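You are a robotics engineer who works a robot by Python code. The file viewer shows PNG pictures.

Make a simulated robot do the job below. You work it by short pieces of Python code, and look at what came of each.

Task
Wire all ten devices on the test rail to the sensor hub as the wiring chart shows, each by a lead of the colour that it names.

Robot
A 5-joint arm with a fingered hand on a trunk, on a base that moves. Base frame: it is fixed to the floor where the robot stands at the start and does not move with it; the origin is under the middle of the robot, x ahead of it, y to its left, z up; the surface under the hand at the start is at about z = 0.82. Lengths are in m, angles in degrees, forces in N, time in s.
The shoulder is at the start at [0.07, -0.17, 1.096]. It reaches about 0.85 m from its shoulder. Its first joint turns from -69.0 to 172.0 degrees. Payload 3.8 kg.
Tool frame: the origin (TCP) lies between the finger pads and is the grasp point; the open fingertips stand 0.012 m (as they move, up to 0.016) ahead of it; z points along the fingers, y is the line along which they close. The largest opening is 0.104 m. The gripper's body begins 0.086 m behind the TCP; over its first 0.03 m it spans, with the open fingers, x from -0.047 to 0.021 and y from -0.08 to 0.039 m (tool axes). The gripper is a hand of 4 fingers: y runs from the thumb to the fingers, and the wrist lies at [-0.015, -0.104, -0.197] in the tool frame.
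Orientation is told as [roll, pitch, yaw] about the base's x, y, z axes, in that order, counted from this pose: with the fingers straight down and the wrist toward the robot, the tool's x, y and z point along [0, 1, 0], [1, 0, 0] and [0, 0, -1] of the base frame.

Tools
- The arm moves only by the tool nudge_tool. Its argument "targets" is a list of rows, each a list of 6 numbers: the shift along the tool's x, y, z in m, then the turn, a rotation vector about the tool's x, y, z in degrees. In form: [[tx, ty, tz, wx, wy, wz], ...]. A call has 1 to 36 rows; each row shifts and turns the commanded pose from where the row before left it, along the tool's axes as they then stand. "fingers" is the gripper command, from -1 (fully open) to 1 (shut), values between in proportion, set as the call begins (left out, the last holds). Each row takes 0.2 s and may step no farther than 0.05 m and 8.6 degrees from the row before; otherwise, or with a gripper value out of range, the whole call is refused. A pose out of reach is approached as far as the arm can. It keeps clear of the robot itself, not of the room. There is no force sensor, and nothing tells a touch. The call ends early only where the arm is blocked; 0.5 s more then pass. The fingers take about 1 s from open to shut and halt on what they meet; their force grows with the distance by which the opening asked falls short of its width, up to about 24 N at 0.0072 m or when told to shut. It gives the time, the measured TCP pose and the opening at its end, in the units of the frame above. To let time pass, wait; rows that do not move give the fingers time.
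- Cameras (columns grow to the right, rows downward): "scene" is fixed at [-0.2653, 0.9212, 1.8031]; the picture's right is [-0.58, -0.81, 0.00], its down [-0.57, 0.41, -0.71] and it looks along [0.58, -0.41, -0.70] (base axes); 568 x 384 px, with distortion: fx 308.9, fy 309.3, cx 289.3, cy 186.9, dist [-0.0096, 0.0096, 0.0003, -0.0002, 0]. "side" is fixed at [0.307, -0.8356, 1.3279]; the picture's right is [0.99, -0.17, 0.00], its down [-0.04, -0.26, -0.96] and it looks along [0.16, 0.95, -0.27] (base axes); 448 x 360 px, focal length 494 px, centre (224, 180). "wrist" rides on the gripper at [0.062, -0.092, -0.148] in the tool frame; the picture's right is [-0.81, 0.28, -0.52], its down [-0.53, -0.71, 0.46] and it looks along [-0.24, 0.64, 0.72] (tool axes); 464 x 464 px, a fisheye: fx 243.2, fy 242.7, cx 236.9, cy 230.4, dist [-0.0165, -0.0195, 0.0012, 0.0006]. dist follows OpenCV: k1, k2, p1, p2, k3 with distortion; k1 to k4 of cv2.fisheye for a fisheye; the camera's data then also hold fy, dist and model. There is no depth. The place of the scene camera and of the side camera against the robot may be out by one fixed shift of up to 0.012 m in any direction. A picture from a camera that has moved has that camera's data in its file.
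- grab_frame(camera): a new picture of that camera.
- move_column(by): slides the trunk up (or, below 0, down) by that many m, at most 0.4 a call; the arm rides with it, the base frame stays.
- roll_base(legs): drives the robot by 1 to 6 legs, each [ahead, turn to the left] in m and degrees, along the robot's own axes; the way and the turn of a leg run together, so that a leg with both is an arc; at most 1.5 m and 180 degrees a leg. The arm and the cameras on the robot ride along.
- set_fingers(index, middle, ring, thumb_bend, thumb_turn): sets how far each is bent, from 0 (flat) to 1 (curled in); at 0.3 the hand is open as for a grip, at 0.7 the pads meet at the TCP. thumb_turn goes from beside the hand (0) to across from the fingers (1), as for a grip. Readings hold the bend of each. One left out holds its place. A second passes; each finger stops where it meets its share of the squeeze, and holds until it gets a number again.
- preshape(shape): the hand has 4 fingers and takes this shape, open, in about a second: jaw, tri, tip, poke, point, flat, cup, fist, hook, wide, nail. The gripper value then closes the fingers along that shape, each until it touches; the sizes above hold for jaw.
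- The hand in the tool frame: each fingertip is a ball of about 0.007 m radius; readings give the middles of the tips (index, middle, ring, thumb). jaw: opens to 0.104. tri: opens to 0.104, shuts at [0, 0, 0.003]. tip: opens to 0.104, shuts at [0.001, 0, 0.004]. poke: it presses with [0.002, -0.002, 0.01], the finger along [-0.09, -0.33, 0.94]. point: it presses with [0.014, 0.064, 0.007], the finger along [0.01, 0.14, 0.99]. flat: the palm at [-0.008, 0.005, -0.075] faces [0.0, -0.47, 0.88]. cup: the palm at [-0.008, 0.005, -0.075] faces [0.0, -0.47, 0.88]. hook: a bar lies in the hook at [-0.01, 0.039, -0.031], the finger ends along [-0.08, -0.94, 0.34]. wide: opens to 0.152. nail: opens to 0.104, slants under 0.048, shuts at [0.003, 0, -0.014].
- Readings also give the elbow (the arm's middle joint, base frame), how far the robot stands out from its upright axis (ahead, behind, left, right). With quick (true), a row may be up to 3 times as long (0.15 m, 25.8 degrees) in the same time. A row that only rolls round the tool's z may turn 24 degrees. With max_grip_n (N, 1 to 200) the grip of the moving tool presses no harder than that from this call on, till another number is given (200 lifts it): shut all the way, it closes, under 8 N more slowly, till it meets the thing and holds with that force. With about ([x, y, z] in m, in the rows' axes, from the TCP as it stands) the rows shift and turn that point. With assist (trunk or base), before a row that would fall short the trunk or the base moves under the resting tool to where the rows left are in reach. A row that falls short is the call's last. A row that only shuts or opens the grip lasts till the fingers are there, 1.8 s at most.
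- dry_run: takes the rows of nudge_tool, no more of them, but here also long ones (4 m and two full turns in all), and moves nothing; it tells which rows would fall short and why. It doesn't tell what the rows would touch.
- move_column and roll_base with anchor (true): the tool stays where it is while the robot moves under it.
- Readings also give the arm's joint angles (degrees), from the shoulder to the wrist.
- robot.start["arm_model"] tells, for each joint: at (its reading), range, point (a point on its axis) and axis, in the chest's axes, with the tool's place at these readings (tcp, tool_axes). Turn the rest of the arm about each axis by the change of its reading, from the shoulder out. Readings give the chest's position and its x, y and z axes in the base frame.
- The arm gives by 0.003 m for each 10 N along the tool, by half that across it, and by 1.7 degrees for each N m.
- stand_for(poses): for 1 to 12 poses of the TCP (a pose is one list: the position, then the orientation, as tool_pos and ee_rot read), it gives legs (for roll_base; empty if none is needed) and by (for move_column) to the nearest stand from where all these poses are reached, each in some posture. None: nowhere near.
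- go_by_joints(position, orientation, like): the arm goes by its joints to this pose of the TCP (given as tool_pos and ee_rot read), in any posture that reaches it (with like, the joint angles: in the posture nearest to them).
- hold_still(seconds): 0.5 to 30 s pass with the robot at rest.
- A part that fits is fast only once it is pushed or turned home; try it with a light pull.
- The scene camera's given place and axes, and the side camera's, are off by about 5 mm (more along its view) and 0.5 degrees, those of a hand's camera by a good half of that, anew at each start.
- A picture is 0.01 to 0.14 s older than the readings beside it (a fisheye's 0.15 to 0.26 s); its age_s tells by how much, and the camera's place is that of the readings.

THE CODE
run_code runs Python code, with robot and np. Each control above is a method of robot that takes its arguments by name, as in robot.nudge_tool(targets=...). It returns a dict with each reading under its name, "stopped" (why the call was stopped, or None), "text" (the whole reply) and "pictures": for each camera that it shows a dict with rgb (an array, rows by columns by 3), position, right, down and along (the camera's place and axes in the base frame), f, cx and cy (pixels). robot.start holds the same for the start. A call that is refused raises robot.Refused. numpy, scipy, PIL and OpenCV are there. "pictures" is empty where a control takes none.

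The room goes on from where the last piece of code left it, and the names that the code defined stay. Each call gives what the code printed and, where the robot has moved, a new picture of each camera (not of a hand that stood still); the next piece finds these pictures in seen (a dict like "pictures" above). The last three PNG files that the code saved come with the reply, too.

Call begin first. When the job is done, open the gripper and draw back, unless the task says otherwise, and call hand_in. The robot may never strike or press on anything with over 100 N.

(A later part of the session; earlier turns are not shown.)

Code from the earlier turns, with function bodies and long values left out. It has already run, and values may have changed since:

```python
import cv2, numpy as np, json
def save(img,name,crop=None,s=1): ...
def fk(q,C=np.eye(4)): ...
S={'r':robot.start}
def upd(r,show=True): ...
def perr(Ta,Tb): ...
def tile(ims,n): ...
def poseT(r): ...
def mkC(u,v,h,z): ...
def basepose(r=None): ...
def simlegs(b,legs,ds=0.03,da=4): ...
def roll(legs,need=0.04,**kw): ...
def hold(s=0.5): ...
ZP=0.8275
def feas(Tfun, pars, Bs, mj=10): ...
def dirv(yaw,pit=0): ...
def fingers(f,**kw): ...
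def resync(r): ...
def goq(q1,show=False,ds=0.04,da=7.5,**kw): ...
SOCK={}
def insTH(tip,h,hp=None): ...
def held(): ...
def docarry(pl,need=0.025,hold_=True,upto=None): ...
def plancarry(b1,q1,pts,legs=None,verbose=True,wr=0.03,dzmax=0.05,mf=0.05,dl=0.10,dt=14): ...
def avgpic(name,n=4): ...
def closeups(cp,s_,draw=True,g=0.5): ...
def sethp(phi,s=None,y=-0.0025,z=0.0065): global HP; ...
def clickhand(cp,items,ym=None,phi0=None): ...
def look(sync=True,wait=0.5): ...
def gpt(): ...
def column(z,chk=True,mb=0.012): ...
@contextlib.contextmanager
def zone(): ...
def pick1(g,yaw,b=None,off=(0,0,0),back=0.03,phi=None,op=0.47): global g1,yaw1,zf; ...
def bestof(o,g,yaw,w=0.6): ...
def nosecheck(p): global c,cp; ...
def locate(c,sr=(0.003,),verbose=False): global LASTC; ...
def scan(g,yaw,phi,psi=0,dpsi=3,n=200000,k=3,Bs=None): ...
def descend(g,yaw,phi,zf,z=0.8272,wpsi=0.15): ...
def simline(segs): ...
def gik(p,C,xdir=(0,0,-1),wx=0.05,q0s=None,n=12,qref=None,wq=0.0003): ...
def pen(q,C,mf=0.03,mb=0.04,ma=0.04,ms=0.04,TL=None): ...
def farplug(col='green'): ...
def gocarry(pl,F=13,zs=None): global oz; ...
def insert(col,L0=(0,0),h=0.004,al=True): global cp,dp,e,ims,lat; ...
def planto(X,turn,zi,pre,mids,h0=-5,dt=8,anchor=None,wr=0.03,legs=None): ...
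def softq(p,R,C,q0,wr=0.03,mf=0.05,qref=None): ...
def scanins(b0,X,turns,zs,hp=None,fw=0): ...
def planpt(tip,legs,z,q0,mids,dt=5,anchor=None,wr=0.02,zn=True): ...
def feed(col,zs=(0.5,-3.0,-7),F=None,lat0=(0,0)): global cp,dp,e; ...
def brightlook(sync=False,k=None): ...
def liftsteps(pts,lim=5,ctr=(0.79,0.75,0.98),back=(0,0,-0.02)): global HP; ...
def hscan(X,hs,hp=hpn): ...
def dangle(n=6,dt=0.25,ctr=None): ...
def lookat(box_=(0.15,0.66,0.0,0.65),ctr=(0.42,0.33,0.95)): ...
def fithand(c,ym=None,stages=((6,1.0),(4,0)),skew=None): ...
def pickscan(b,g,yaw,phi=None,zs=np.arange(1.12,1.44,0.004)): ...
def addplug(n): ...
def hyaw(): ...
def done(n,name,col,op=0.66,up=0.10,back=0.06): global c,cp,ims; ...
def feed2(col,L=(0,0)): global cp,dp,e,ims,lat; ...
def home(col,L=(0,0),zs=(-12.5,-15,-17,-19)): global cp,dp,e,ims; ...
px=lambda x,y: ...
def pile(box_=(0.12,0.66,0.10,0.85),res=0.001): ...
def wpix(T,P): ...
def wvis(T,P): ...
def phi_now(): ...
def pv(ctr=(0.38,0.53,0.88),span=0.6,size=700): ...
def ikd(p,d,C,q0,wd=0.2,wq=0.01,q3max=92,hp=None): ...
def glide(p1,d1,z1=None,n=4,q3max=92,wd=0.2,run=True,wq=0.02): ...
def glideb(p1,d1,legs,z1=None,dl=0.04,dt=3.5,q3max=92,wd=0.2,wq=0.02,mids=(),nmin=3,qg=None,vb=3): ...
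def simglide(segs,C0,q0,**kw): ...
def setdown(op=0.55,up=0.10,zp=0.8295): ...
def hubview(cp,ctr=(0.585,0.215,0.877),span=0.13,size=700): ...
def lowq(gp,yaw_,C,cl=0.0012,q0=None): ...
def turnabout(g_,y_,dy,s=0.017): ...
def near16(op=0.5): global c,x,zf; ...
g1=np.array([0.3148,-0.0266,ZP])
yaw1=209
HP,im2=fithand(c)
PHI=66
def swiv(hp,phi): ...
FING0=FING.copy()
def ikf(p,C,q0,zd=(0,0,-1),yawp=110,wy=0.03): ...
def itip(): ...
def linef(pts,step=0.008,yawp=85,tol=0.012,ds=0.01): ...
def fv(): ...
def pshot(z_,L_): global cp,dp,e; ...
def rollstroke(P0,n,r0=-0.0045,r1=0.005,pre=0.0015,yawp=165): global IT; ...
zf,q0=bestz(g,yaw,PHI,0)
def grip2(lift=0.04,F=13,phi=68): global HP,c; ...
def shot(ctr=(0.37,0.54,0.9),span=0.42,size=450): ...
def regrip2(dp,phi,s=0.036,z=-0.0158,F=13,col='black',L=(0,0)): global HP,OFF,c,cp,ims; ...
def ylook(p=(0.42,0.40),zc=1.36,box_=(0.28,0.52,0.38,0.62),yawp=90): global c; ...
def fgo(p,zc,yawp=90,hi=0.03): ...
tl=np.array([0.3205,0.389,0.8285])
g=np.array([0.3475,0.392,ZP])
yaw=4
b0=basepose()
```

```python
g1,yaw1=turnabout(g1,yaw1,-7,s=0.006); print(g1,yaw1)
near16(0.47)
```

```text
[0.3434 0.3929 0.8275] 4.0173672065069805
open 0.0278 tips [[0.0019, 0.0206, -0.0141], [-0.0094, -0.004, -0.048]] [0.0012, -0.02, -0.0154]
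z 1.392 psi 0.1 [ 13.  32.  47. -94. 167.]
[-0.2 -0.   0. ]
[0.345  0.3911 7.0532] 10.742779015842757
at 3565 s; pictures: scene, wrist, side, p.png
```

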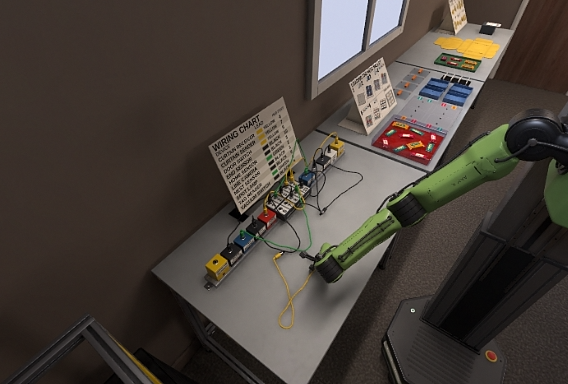

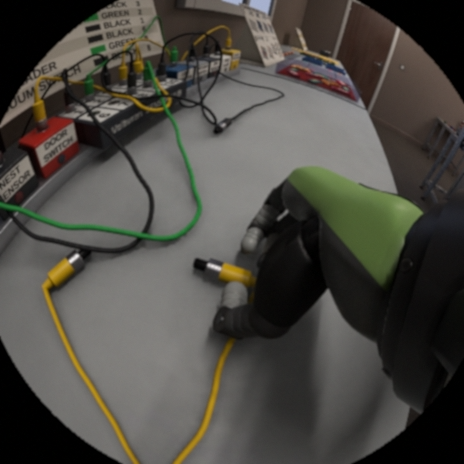

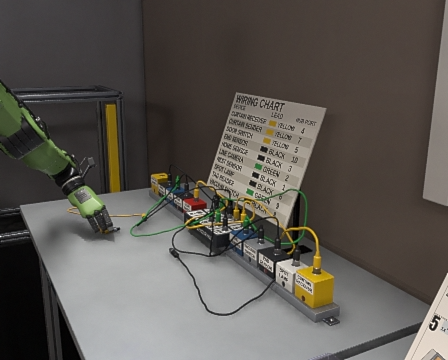

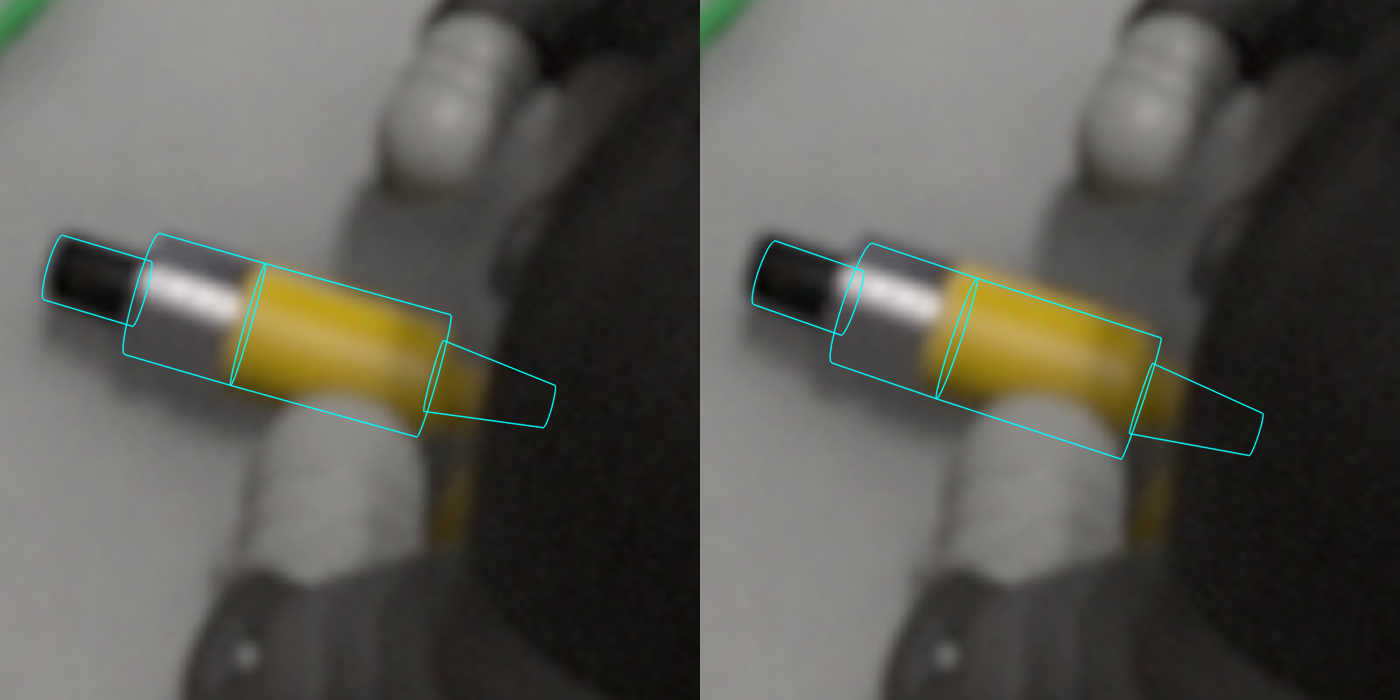

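```python
g1=np.array([0.3458,0.392,ZP]); yaw1=4.5
descend(g1,yaw1,PHI,zf,z=0.829)
grip2(0.04)
```

```text
e [-0.2 -0.   0. ]
stopped None tips [0.8283 0.8291] lag [-0.3 -1.  -0.4]
open 0.0097 tips [[0.0037, 0.0116, -0.013], [-0.009, -0.0039, -0.0517]] [0.0035, -0.0156, -0.0154]
0.0092
hand fit tip [ 0.0372 -0.002  -0.0066] phi 76.5 skew 0.0 pinch at s=0.0372 y=-0.0020 z=-0.0153 rms 10.7 tips z -0.0131 -0.0149 sep 0.0245
0.0074 [[0.0023, 0.0102, -0.0131], [-0.0093, -0.0024, -0.0577], [-0.0244, -0.0049, -0.0652], [0.0024, -0.0143, -0.0149]]
at 3575 s; pictures: scene, wrist, side, a.png
```

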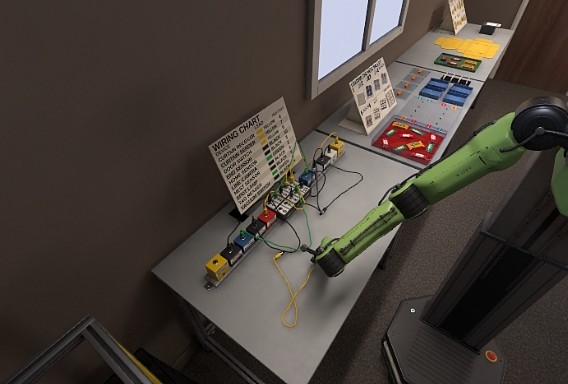

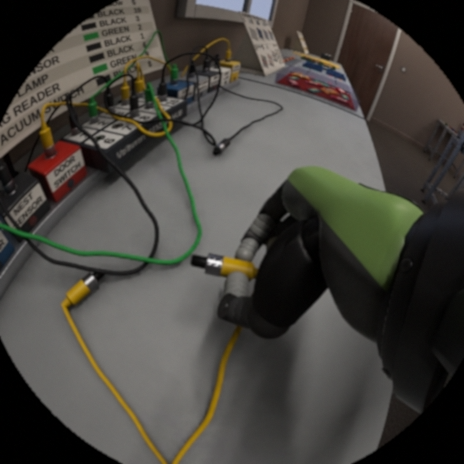

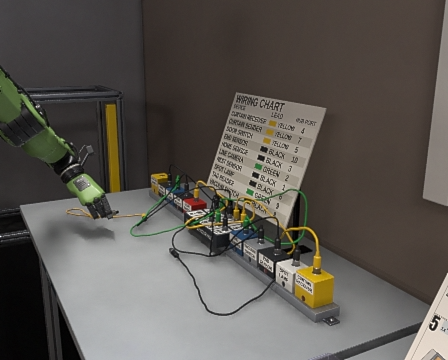

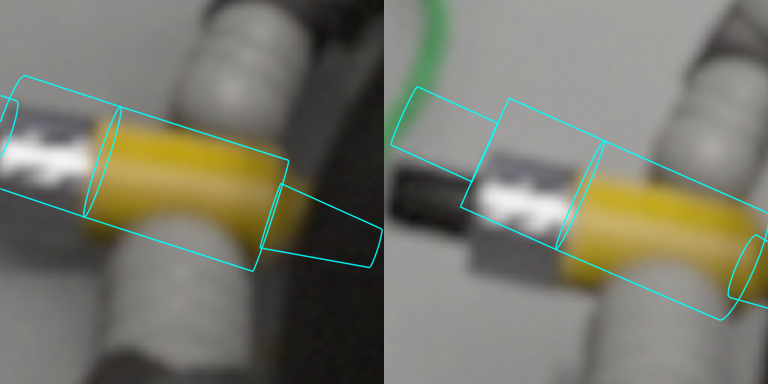

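```python
sethp(62,0.036,-0.002,-0.014); c=look(); cp=locate(c); s_=avgpic('side',6); vs,ims_=closeups(cp,s_); save(tile(ims_,2),'a.png')
```

```text
at 3575 s; pictures: scene, wrist, side, a.png
```

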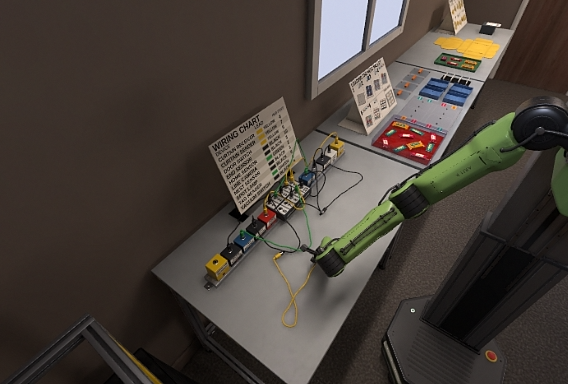

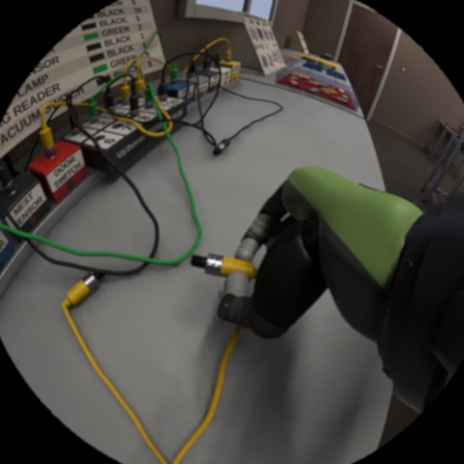

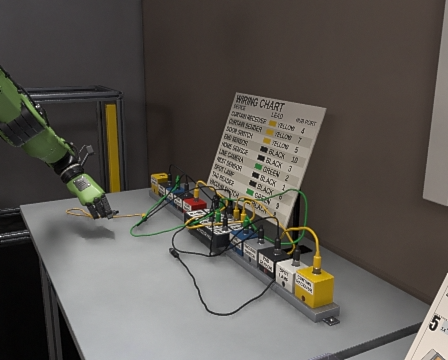

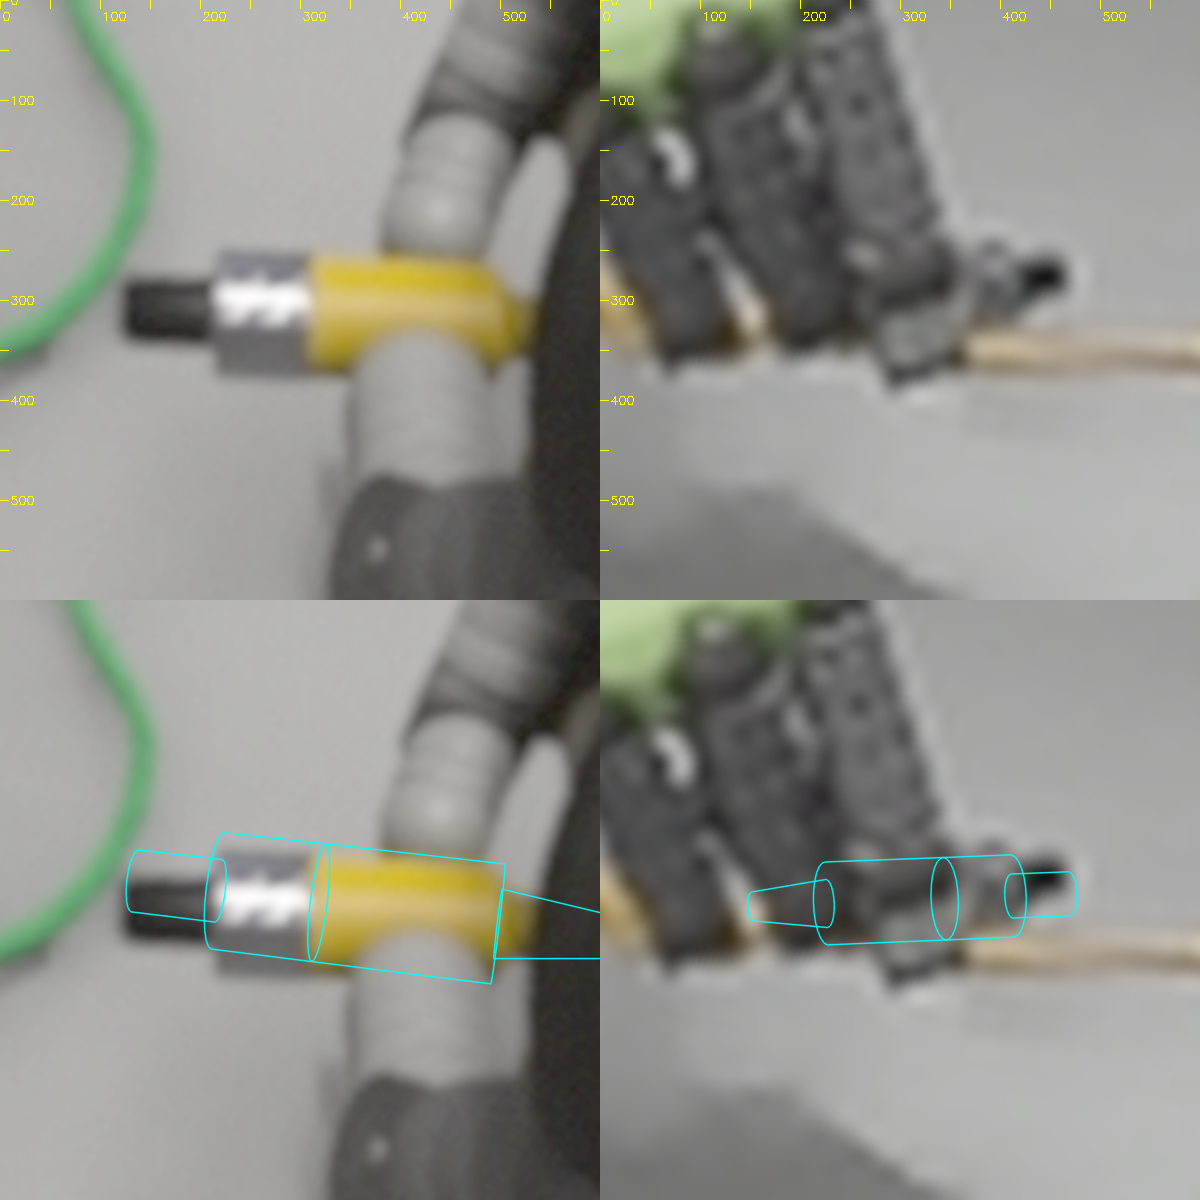

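```python
HP=clickhand(cp,[(vs[0],np.array([128,310]),(480,313),0.0002),(vs[1],np.array([464,277]),None,0.0004)],phi0=66); print(HP)
X=SOCK[7].copy()
for v_ in (-0.04,-0.07,-0.10):
    print('v',v_); scanins(np.array([-0.221,v_,90,1.1]),X,(-6,-3,0),(1.06,1.09))
```

```text
tip [ 0.0329 -0.0062  0.0023] phi 59.6 skew -5.3 pinch at s=0.0372 y=-0.0028 z=-0.0165 res [-0.8 -1.1  0.  -1.8  1.4 -0.9 -2.1 -0.4 -0.5]
{'tip': array([ 0.0329, -0.0062,  0.0023]), 'd': array([ 0.8585, -0.0925,  0.5044])}
v -0.04
-6 1.06 h -48 dh -1.0 [ 15.  70.  76. -81.   9.] f 0.0129 plug8 b 0.039 a 0.072
-6 1.09 h -47 dh -2.1 [ 11.  70.  76. -77.  13.] f 0.0118 plug8 b 0.040 a 0.095
-3 1.06 h -55 dh -0.6 [ 14.  72.  72. -85.  13.] f 0.0133 plug1 b 0.037 a 0.081
-3 1.09 h -53 dh -1.7 [ 10.  71.  71. -82.  17.] f 0.0140 plug1 b 0.038 a 0.102
0 1.09 h -60 dh -1.4 [ 11.  72.  66. -85.  19.] f 0.0107 plug1 b 0.034 a 0.108
v -0.07
-6 1.06 h -41 dh -1.2 [ 18.  68.  76. -75.   5.] f 0.0092 plug8 b 0.043 a 0.065
-6 1.09 h -39 dh -2.4 [ 13.  68.  75. -71.   8.] f 0.0087 plug8 b 0.045 a 0.088
-3 1.06 h -47 dh -0.8 [ 16.  71.  72. -79.   9.] f 0.0120 plug8 b 0.040 a 0.076
-3 1.09 h -45 dh -2.0 [ 12.  70.  72. -75.  13.] f 0.0115 plug8 b 0.041 a 0.097
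0 1.06 h -53 dh -0.5 [ 15.  73.  68. -82.  13.] f 0.0139 plug1 b 0.038 a 0.085
0 1.09 h -52 dh -1.6 [ 11.  71.  67. -79.  16.] f 0.0143 plug8 b 0.038 a 0.105
v -0.1
-6 1.06 h -34 dh -1.4 [ 21.  66.  74. -69.  -1.] f 0.0061 plug8 b 0.047 a 0.056
-6 1.09 h -32 dh -2.5 [ 16.  66.  74. -65.   2.] f 0.0052 plug8 b 0.047 a 0.079
-3 1.06 h -40 dh -1.1 [ 18.  69.  72. -73.   4.] f 0.0087 plug8 b 0.044 a 0.068
-3 1.09 h -38 dh -2.3 [ 14.  68.  71. -69.   8.] f 0.0077 plug8 b 0.046 a 0.091
0 1.06 h -45 dh -0.8 [ 17.  71.  68. -76.   9.] f 0.0115 plug8 b 0.041 a 0.079
0 1.09 h -44 dh -1.9 [ 13.  70.  68. -73.  12.] f 0.0105 plug8 b 0.042 a 0.100
at 3575 s; pictures: none, as the robot has not moved
```

```python
HP['d']=HP['d']; b0=basepose(); legs=[[0,0.01]]; b1=np.r_[b0[:3],1.34]
tip_=np.array([0.37,0.54,1.12])
hs,q=feas(lambda h:insTH(tip_,h),np.arange(-60,20,4),b1[None],mj=4); q=q[0]; print(hs,q.round(0))
with zone(): pl=plancarry(b1,q,[S['Tc'][:3,3],(0.33,0.45,0.97),fk(q,mkC(*b1))[:3,3]],legs=legs,dzmax=0.009,mf=0.03,wr=0.02)
```

```text
[-18.5544] [  3.  67. 110. -89.  12.]
0 [0 0] z 1.43 [ 12.  34.  52. -96. 160.] [0.35 0.4  0.87] [0.35 0.4  0.86] rot 4 d [ 1.   0.3 -0.2] clr 0.051
1 [0 0] z 1.42 [  7.  36.  62. -96. 147.] [0.35 0.42 0.89] [0.35 0.42 0.88] rot 13 d [ 0.8  0.5 -0.2] clr 0.055
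2 [0 0] z 1.41 [  3.  39.  74. -97. 132.] [0.35 0.43 0.91] [0.35 0.43 0.9 ] rot 21 d [ 0.7  0.7 -0.3] clr 0.071
3 [0 0] z 1.41 [ -1.  42.  83. -97. 119.] [0.35 0.45 0.93] [0.35 0.45 0.92] rot 27 d [ 0.4  0.8 -0.4] clr 0.092
4 [0 0] z 1.40 [ -3.  45.  91. -96. 105.] [0.35 0.46 0.96] [0.35 0.46 0.95] rot 31 d [ 0.2  0.9 -0.4] clr 0.115
5 [0 0] z 1.39 [ -3.  49.  95. -96.  92.] [0.35 0.48 0.98] [0.35 0.48 0.98] rot 31 d [ 0.   0.8 -0.5] clr 0.138
6 [0 0] z 1.38 [ -2.  52.  98. -96.  79.] [0.36 0.49 1.01] [0.36 0.49 1.  ] rot 30 d [-0.1  0.8 -0.6] clr 0.163
7 [0 0] z 1.37 [ -1.  55. 101. -96.  67.] [0.36 0.5  1.04] [0.36 0.5  1.03] rot 27 d [-0.2  0.7 -0.7] clr 0.171
8 [0 0] z 1.36 [  0.  58. 104. -96.  55.] [0.37 0.51 1.06] [0.37 0.51 1.06] rot 23 d [-0.2  0.5 -0.8] clr 0.178
9 [0 0] z 1.36 [  2.  60. 106. -95.  43.] [0.37 0.51 1.09] [0.37 0.51 1.08] rot 18 d [-0.2  0.4 -0.9] clr 0.187
10 [0 0] z 1.35 [  3.  62. 108. -94.  31.] [0.38 0.52 1.12] [0.38 0.52 1.11] rot 12 d [-0.2  0.2 -1. ] clr 0.200
11 [0 0] z 1.34 [  3.  65. 110. -91.  18.] [0.38 0.53 1.14] [0.38 0.53 1.13] rot 4 d [-0.1  0.1 -1. ] clr 0.213
steps 12 worst 0.051 last 0.224 dq [ 0.  1.  1.  2. -6.] box [0.35 0.39 0.86] [0.38 0.53 1.14]
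at 3575 s; pictures: none, as the robot has not moved
```

```python
docarry(pl,0.025); goq(pl['q1'],ds=0.015,da=4); hold(0.5); ims=[shot()]; print(gpt(),S['r']['opening'])
for z_ in (1.41,1.48):
    column(z_-0.035,False); column(z_,False); hold(0.5); ims.append(shot()); print(gpt(),S['r']['opening'])
save(np.hstack(ims),'a.png')
hpn=HP; pl_=glide((0.35,0.58,1.45),(0,0,-1),n=6,q3max=106,wd=0.07,run=False)
```

```text
t 3596.5 stop None tcp [0.3832 0.5363 1.136 ] open 0.0065 q [  4.1  65.1 109.5 -90.8  17.2] chest [-0.22    0.1007  1.3407] hd 89.96
[0.3725 0.5423 1.1552] 0.0065
[0.3725 0.5423 1.2261] 0.0065
[0.3725 0.5423 1.2977] 0.0065
z 1.48 [  9.  66. 111. -92.   7.] [0.369 0.549 1.323] [ 0.01  0.01 -1.  ] clr 0.259
z 1.48 [ 15.  64. 111. -95.   1.] [0.365 0.555 1.348] [ 0.01  0.01 -1.  ] clr 0.255
z 1.48 [ 18.  64. 112. -95.  -3.] [0.361 0.561 1.374] [ 0.03  0.02 -1.  ] clr 0.255
z 1.48 [ 22.  63. 113. -95.  -7.] [0.358 0.567 1.399] [ 0.06  0.03 -1.  ] clr 0.255
z 1.48 [ 26.  62. 113. -95. -11.] [0.354 0.574 1.425] [ 0.08  0.04 -1.  ] clr 0.254
z 1.48 [ 31.  61. 113. -95. -16.] [0.35 0.58 1.45] [ 0.1   0.05 -0.99] clr 0.253
at 3604 s; pictures: scene, wrist, side, a.png
```

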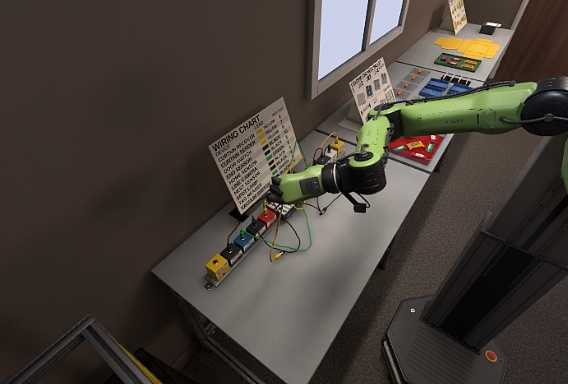

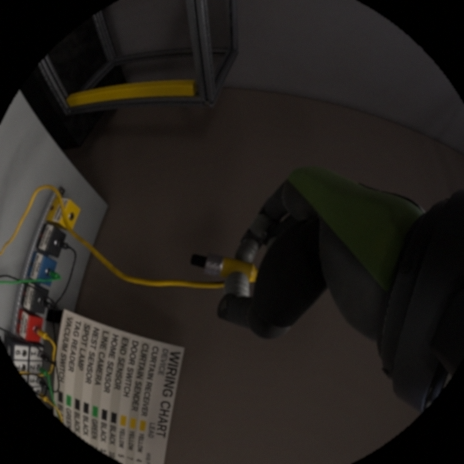

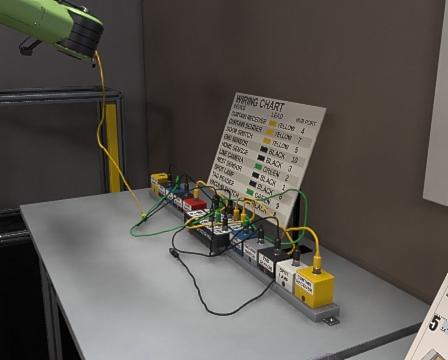

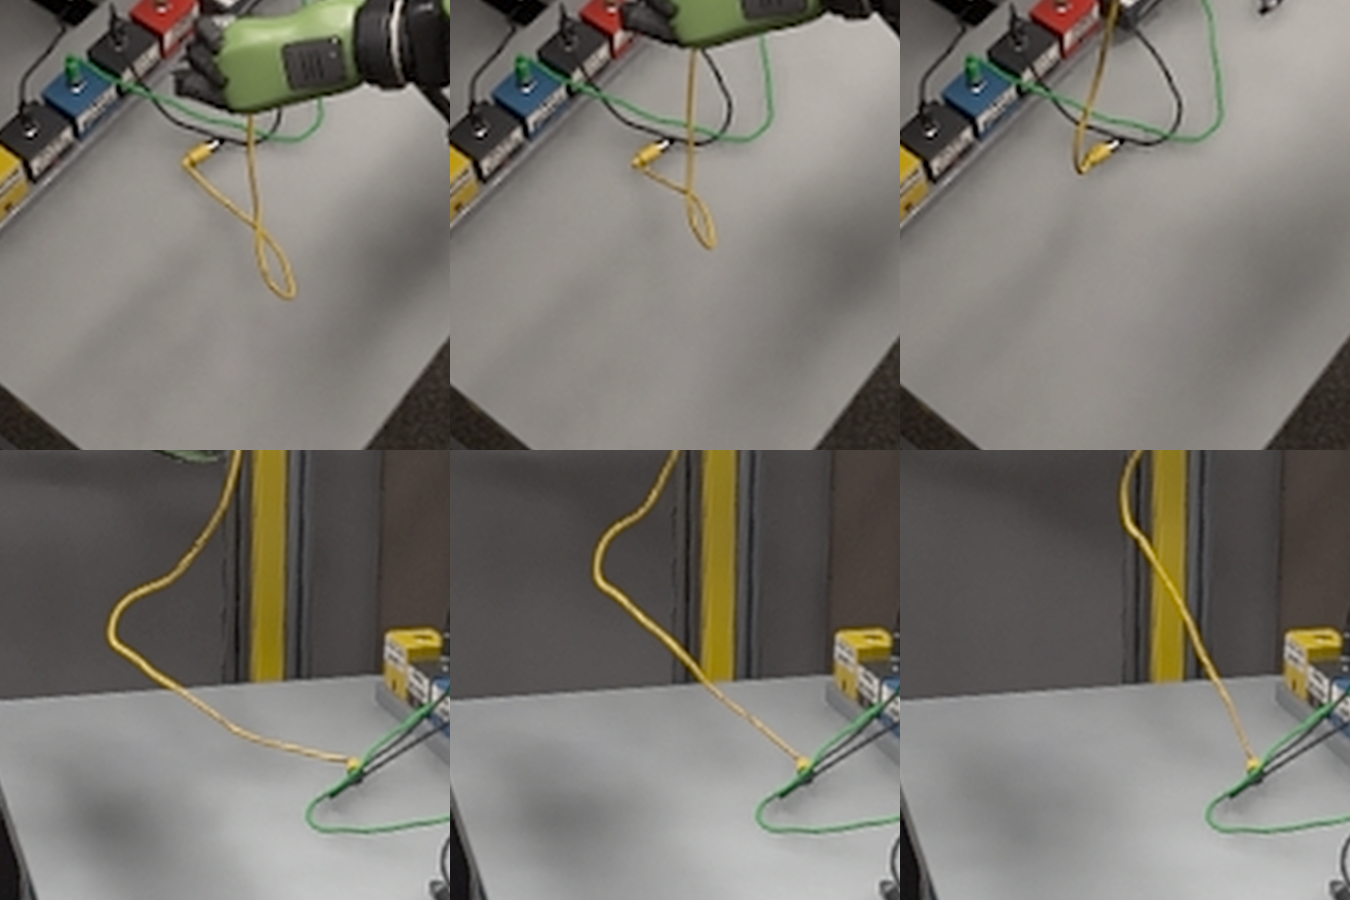

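```python
ims=[]
for k,(q,z,_) in enumerate(pl_):
    goq(q,ds=0.006,da=2); hold(0.6)
    if k>=2: ims.append(shot((0.40,0.54,0.88),0.36,450))
    print(gpt(),S['r']['opening'])
    assert held()
save(np.hstack(ims),'a.png')
```

```text
[0.3688 0.5486 1.3231] 0.0065
[0.365  0.5549 1.3485] 0.0065
[0.3613 0.5612 1.3738] 0.0065
[0.3575 0.5674 1.3992] 0.0065
[0.3538 0.5737 1.4246] 0.0065
[0.35 0.58 1.45] 0.0068
at 3617 s; pictures: scene, wrist, side, a.png
```

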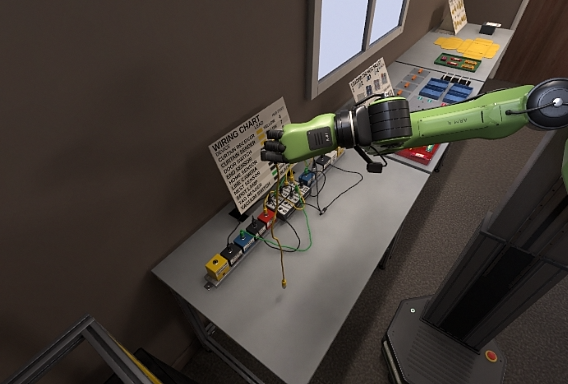

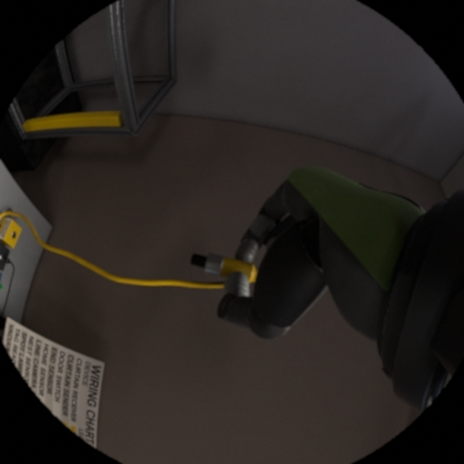

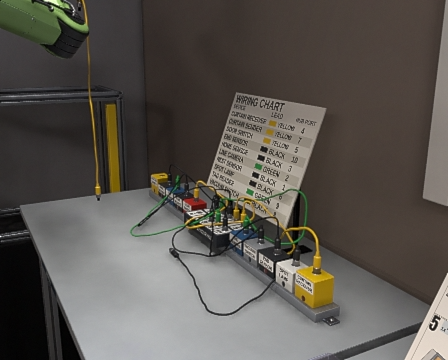

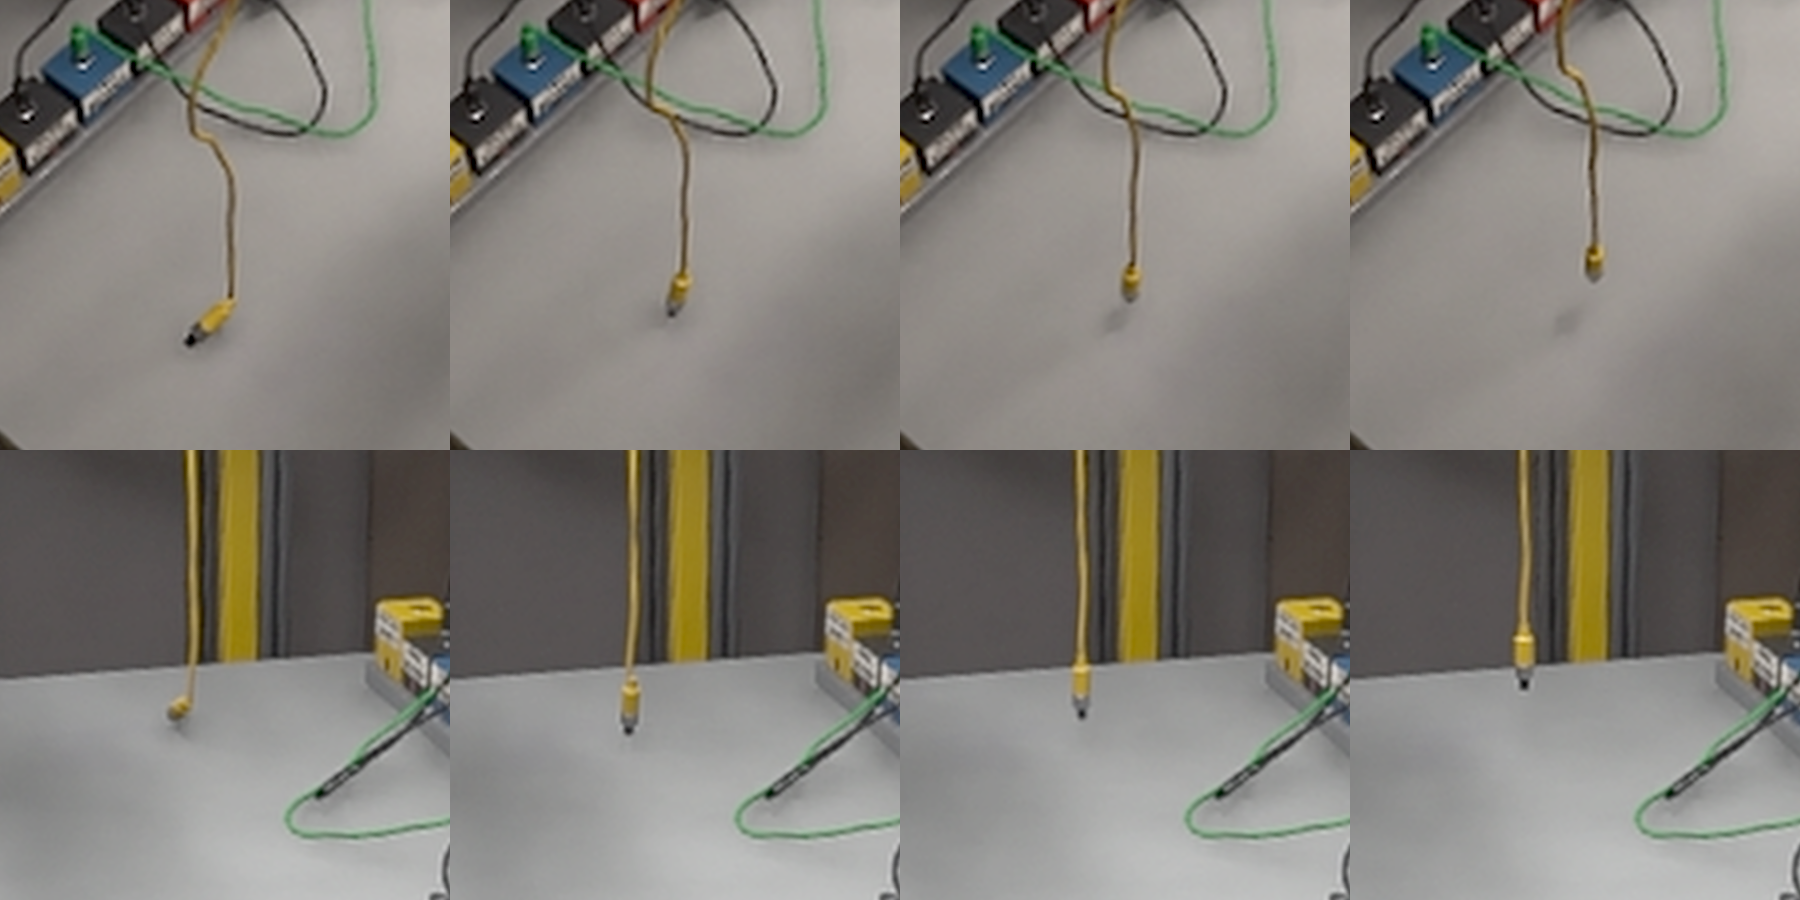

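```python
glide((0.35,0.65,1.435),(0.05,0,-1),n=4,q3max=106,wd=0.07); hold(2.0)
pl=glideb((0.37,0.42,1.19),(0.0,0,-1),[[-0.17,0]],z1=1.34,dl=0.018,q3max=106,wd=0.05,mids=[(0.35,0.635,1.405),(0.35,0.59,1.365),(0.35,0.53,1.32)],vb=1)
```

```text
z 1.48 [ 33.  58. 110. -92. -20.] [0.35  0.598 1.446] [ 0.09  0.04 -1.  ] clr 0.247
z 1.48 [ 35.  55. 107. -90. -23.] [0.35  0.615 1.442] [ 0.07  0.03 -1.  ] clr 0.242
z 1.48 [ 38.  52. 104. -87. -27.] [0.35  0.633 1.439] [ 0.06  0.02 -1.  ] clr 0.237
z 1.48 [ 40.  50. 100. -85. -30.] [0.35  0.65  1.435] [ 0.05  0.   -1.  ] clr 0.233
0 [-0.02  0.  ] z 1.47 [ 39.  50. 100. -84. -29.] [0.35 0.65 1.43] [0.35 0.63 1.41] d [ 0.  0. -1.] zh [ 0.9  0.  -0.5] clr 0.232
1 [-0.02  0.  ] z 1.45 [ 37.  50. 101. -84. -27.] [0.35 0.63 1.4 ] [0.35 0.61 1.39] d [ 0. -0. -1.] zh [ 0.9 -0.  -0.5] clr 0.232
2 [-0.02  0.  ] z 1.44 [ 34.  52. 102. -85. -25.] [0.35 0.6  1.38] [0.35 0.59 1.36] d [ 0. -0. -1.] zh [ 0.9 -0.  -0.5] clr 0.232
3 [-0.02  0.  ] z 1.42 [ 32.  53. 104. -86. -22.] [0.35 0.58 1.36] [0.35 0.56 1.34] d [ 0. -0. -1.] zh [ 0.9 -0.  -0.5] clr 0.234
4 [-0.02  0.  ] z 1.41 [ 30.  54. 105. -87. -19.] [0.35 0.55 1.34] [0.35 0.53 1.32] d [ 0. -0. -1.] zh [ 0.9 -0.1 -0.5] clr 0.236
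5 [-0.02  0.  ] z 1.40 [ 28.  55. 106. -88. -16.] [0.35 0.53 1.31] [0.35 0.51 1.3 ] d [ 0. -0. -1.] zh [ 0.9 -0.1 -0.5] clr 0.238
6 [-0.02  0.  ] z 1.38 [ 25.  56. 106. -87. -14.] [0.36 0.5  1.29] [0.36 0.49 1.27] d [ 0. -0. -1.] zh [ 0.9 -0.1 -0.5] clr 0.239
7 [-0.02  0.  ] z 1.37 [ 23.  57. 106. -87. -11.] [0.36 0.48 1.26] [0.36 0.47 1.25] d [ 0. -0. -1.] zh [ 0.9 -0.1 -0.5] clr 0.241
8 [-0.02  0.  ] z 1.35 [ 21.  58. 106. -86.  -9.] [0.36 0.46 1.24] [0.36 0.44 1.22] d [ 0. -0. -1.] zh [ 0.9 -0.1 -0.5] clr 0.242
9 [-0.02  0.  ] z 1.34 [ 18.  59. 105. -85.  -6.] [0.37 0.44 1.21] [0.37 0.42 1.2 ] d [-0. -0. -1.] zh [ 0.9 -0.1 -0.5] clr 0.244
end [-0.221 -0.069 89.962  1.34 ] [ 17.  60. 105. -85.  -5.] worst 0.232 maxdq 3 box [0.35 0.42 1.2 ] [0.37 0.65 1.43] bf 0.075
at 3622 s; pictures: scene, wrist, side
```

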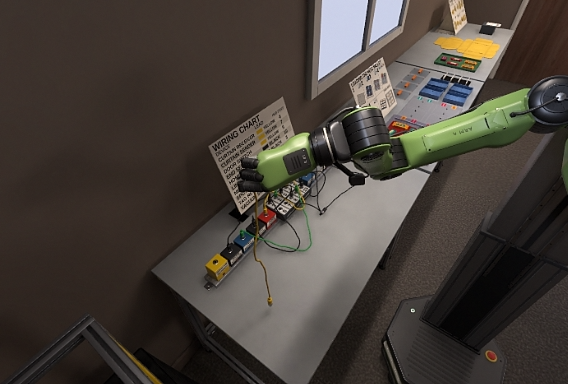

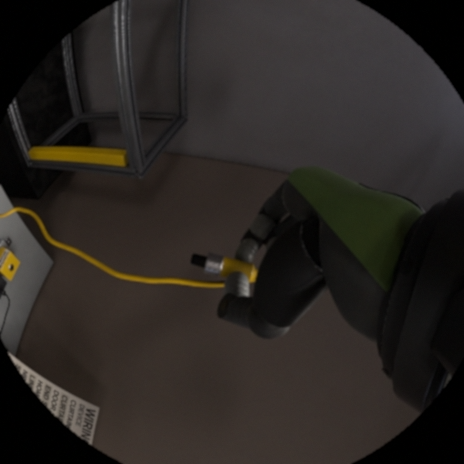

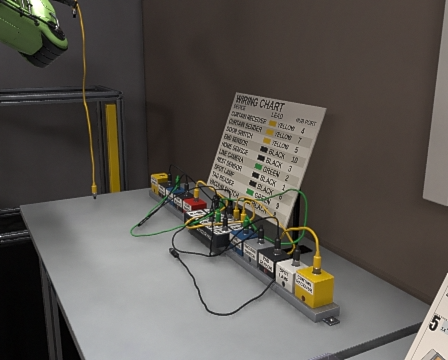

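```python
docarry(pl,0.03,upto=5); hold(0.5); im1=shot((0.36,0.56,0.88),0.4,450)
docarry(pl,0.03); hold(0.5); im2=shot((0.36,0.56,0.88),0.4,450); print(gpt(),S['r']['opening'])
save(np.hstack([im1,im2,cv2.resize(pile((0.15,0.65,0.25,0.75),0.001),(900,900))]),'a.png')
```

```text
pose error [ 1.9  6.9 -2.1 -0.5  0.   0.2] q cmd [ 36.8  50.3 100.7 -84.  -27.4] q is [ 37.1  49.9  99.8 -83.4 -28. ]
Traceback (most recent call last):
  File "code556", line 2, in <module>
    docarry(pl,0.03,upto=5); hold(0.5); im1=shot((0.36,0.56,0.88),0.4,450)
    ~~~~~~~^^^^^^^^^^^^^^^^
  File "code36", line 40, in docarry
    qn,l,z=pl['plan'].pop(0); r=goq(qn,ds=0.03,da=6)
                                ~~~^^^^^^^^^^^^^^^^^
  File "code31", line 19, in goq
    r=runq(qsteps(S['q'],np.array(q1,float),ds,da),**kw)
  File "code62", line 24, in runq
    raise Abort('pose error')
Abort: pose error
at 3627 s; pictures: scene, wrist, side
```

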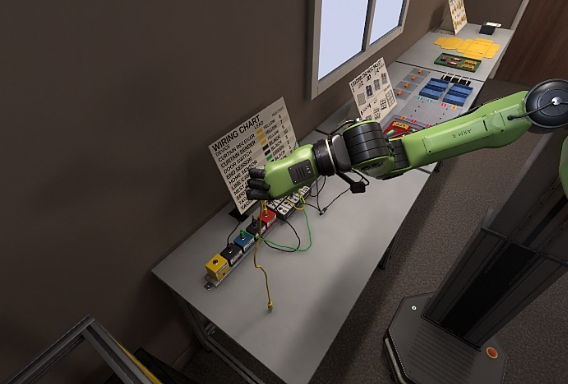

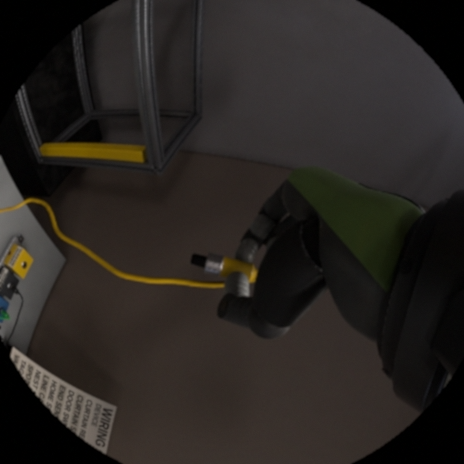

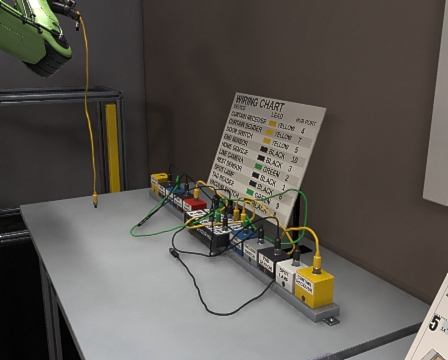

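```python
r=robot.hold_still(seconds=0.5); resync(r); print(basepose(),gpt(),perr(S['Tc'],poseT(S['r'])).round(1))
bv=basepose()[1]
pl=glideb((0.37,0.42,1.19),(0.0,0,-1),[[-0.068-bv,0]],z1=1.34,dl=0.026,q3max=106,wd=0.05,mids=[(0.35,0.59,1.365),(0.35,0.53,1.32)],vb=1)
```

```text
[-0.2216  0.0842 89.9616  1.4673] [0.3518 0.6343 1.3997] [ 0.6  0.1 -0.1  0.   0.1  0. ]
0 [-0.03  0.  ] z 1.45 [ 36.  51. 101. -84. -26.] [0.35 0.63 1.39] [0.35 0.6  1.37] d [ 0. -0. -1.] zh [ 0.9 -0.  -0.5] clr 0.232
1 [-0.03  0.  ] z 1.42 [ 32.  53. 103. -86. -22.] [0.35 0.59 1.36] [0.35 0.56 1.34] d [ 0. -0. -1.] zh [ 0.9 -0.  -0.5] clr 0.233
2 [-0.03  0.  ] z 1.40 [ 29.  55. 106. -88. -18.] [0.35 0.55 1.33] [0.35 0.52 1.31] d [ 0. -0. -1.] zh [ 0.9 -0.1 -0.5] clr 0.236
3 [-0.03  0.  ] z 1.38 [ 26.  56. 106. -88. -14.] [0.36 0.51 1.3 ] [0.36 0.49 1.28] d [ 0. -0. -1.] zh [ 0.9 -0.1 -0.5] clr 0.238
4 [-0.03  0.  ] z 1.36 [ 22.  57. 106. -87. -11.] [0.36 0.48 1.26] [0.36 0.46 1.24] d [ 0. -0. -1.] zh [ 0.9 -0.1 -0.5] clr 0.241
5 [-0.03  0.  ] z 1.34 [ 19.  59. 105. -86.  -7.] [0.37 0.45 1.22] [0.37 0.42 1.2 ] d [-0. -0. -1.] zh [ 0.9 -0.1 -0.5] clr 0.243
end [-0.222 -0.068 89.962  1.34 ] [ 17.  60. 105. -85.  -5.] worst 0.232 maxdq 4 box [0.35 0.42 1.2 ] [0.37 0.63 1.39] bf 0.075
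at 3628 s; pictures: scene, wrist, side
```

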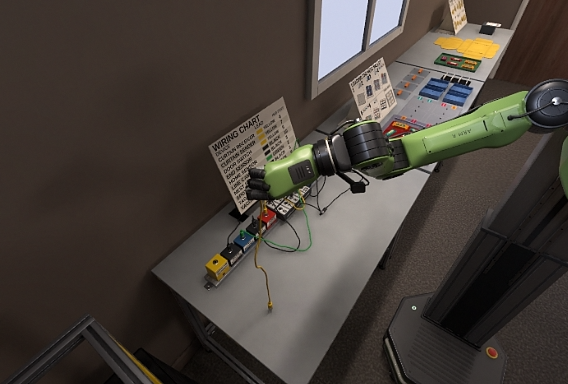

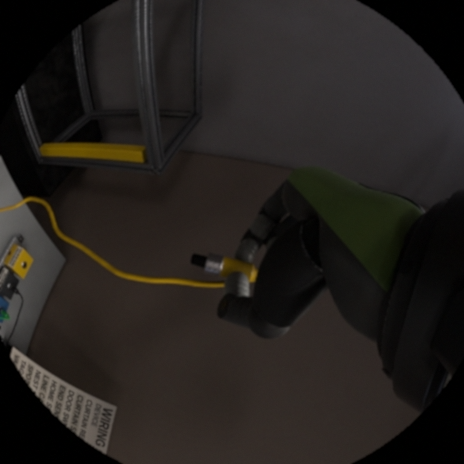

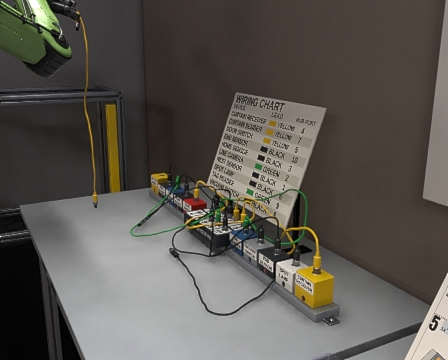

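```python
docarry(pl,0.03,upto=3); hold(0.5); im1=shot((0.36,0.56,0.88),0.4,450)
docarry(pl,0.03); hold(0.5); im2=shot((0.36,0.56,0.88),0.4,450); print(gpt(),S['r']['opening'])
save(np.hstack([im1,im2,cv2.resize(pile((0.15,0.65,0.25,0.75),0.001),(900,900))]),'a.png')
```

```text
t 3636.9 stop None tcp [0.3642 0.5191 1.308 ] open 0.0068 q [ 28.7  54.7 105.8 -88.  -18.3] chest [-0.2218  0.0053  1.4044] hd 89.98
t 3647.7 stop None tcp [0.384  0.4165 1.1846] open 0.0058 q [ 16.9  59.7 105.6 -85.2  -4.4] chest [-0.2223 -0.069   1.3383] hd 90.00
[0.3694 0.418  1.1905] 0.0058
at 3649 s; pictures: scene, wrist, side, a.png
```

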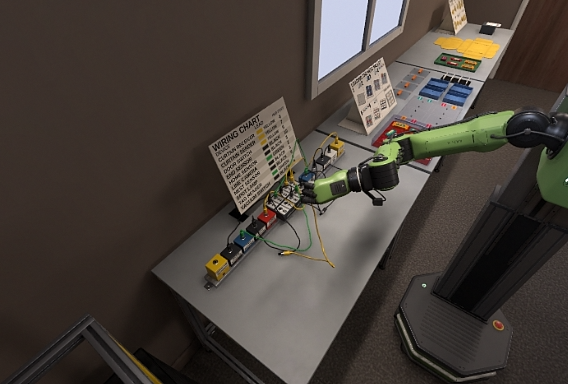

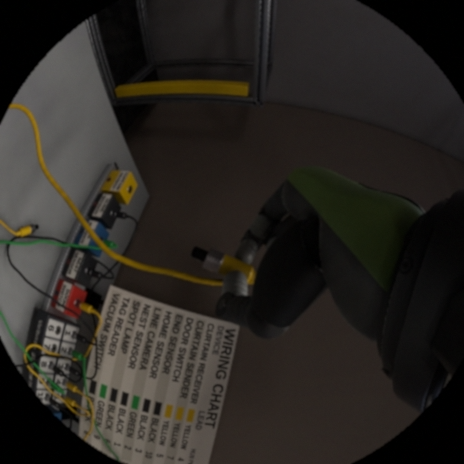

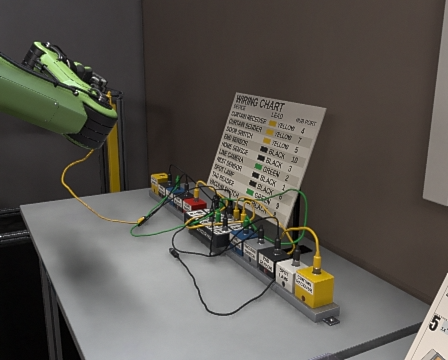

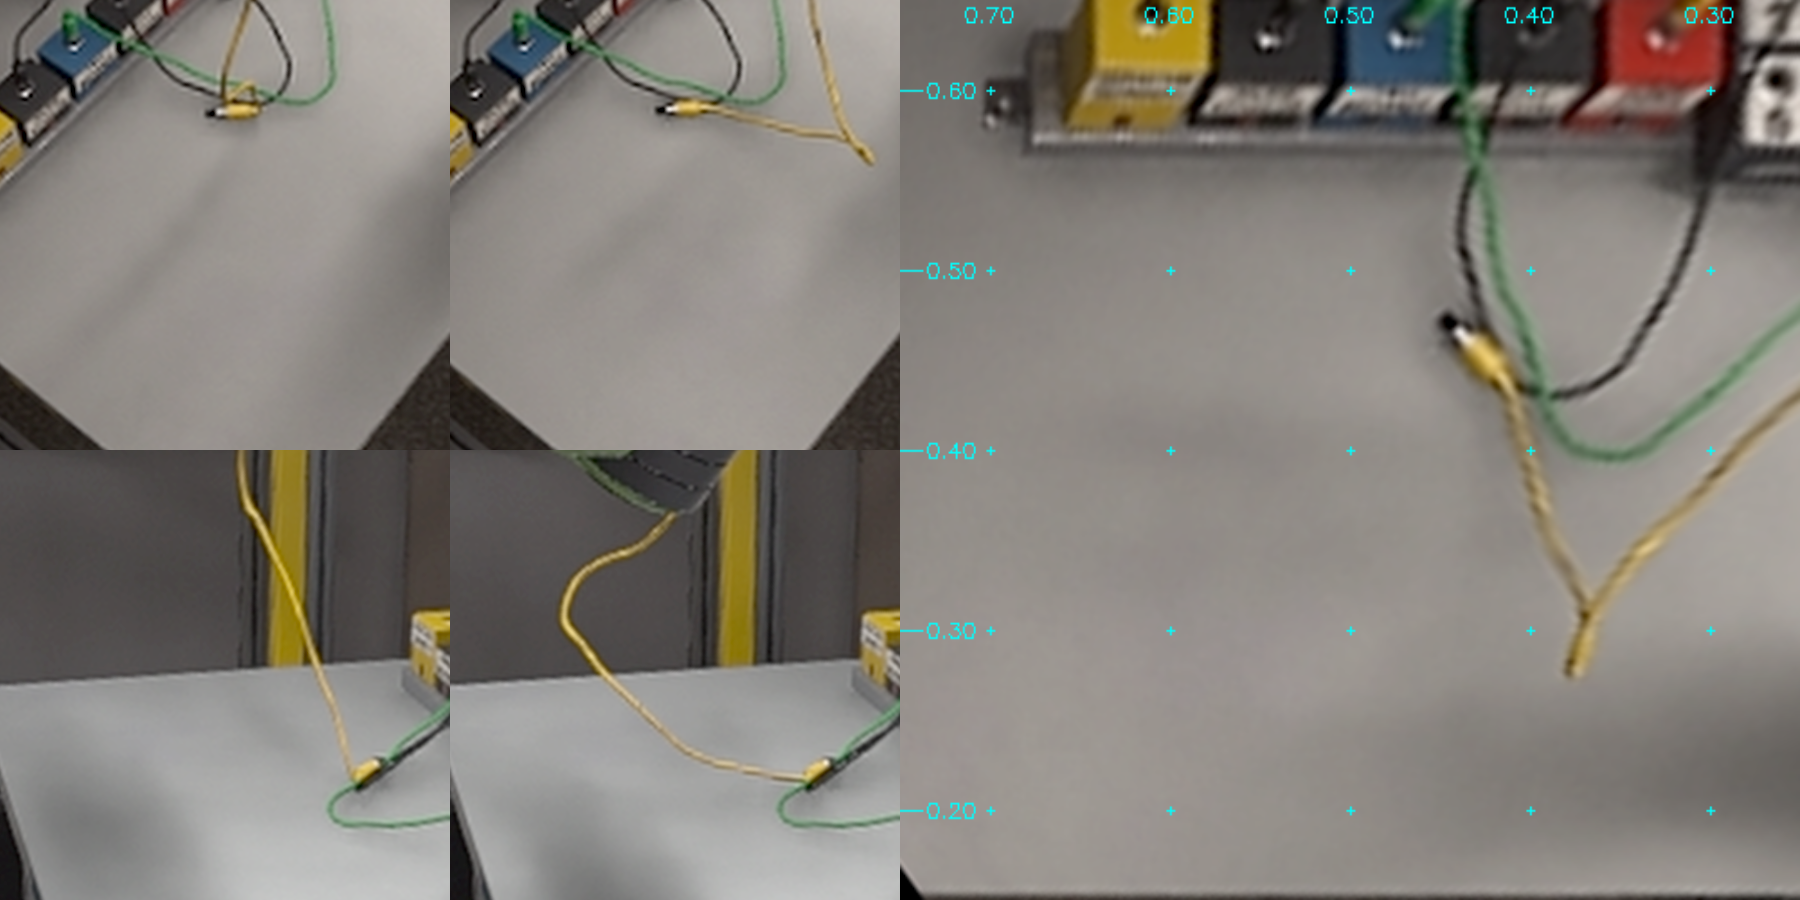

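```python
sethp(78,0.036,-0.002,-0.011); c=look(); hp,im=fithand(c); HP=hp; cp=locate(c); s_=avgpic('side',4); vs,ims_=closeups(cp,s_); save(tile(ims_,2),'a.png'); print(S['r']['fingertips'])
scanins(basepose(),X,(-6,-3,0,3),(1.05,1.08))
```

```text
hand fit tip [ 0.0366 -0.0019 -0.001 ] phi 75.6 skew 0.0 pinch at s=0.0367 y=-0.0019 z=-0.0102 rms 3.4 tips z -0.0132 -0.0160 sep 0.0233
[[0.0028, 0.0097, -0.0132], [-0.0093, -0.0024, -0.0577], [-0.0244, -0.0049, -0.0652], [0.0032, -0.0136, -0.016]]
-6 1.05 h -27 dh -3.5 [ -2.  79.  84. -68.   7.] f 0.0084 plug8 b 0.031 a 0.094
-3 1.05 h -35 dh -2.6 [ -1.  79.  80. -74.   9.] f 0.0108 plug8 b 0.029 a 0.094
-3 1.08 h -31 dh -4.4 [ -9.  80.  81. -70.  16.] f 0.0092 plug8 b 0.030 a 0.094
0 1.05 h -42 dh -2.2 [ -0.  79.  76. -79.  10.] f 0.0145 plug8 b 0.028 a 0.094
0 1.08 h -39 dh -3.5 [ -6.  79.  76. -76.  15.] f 0.0134 plug8 b 0.028 a 0.094
3 1.05 h -48 dh -2.1 [  1.  78.  70. -83.  11.] f 0.0172 railL b 0.024 a 0.094
3 1.08 h -46 dh -3.0 [ -4.  78.  70. -80.  15.] f 0.0170 plug8 b 0.026 a 0.094
at 3649 s; pictures: scene, wrist, side, a.png
```

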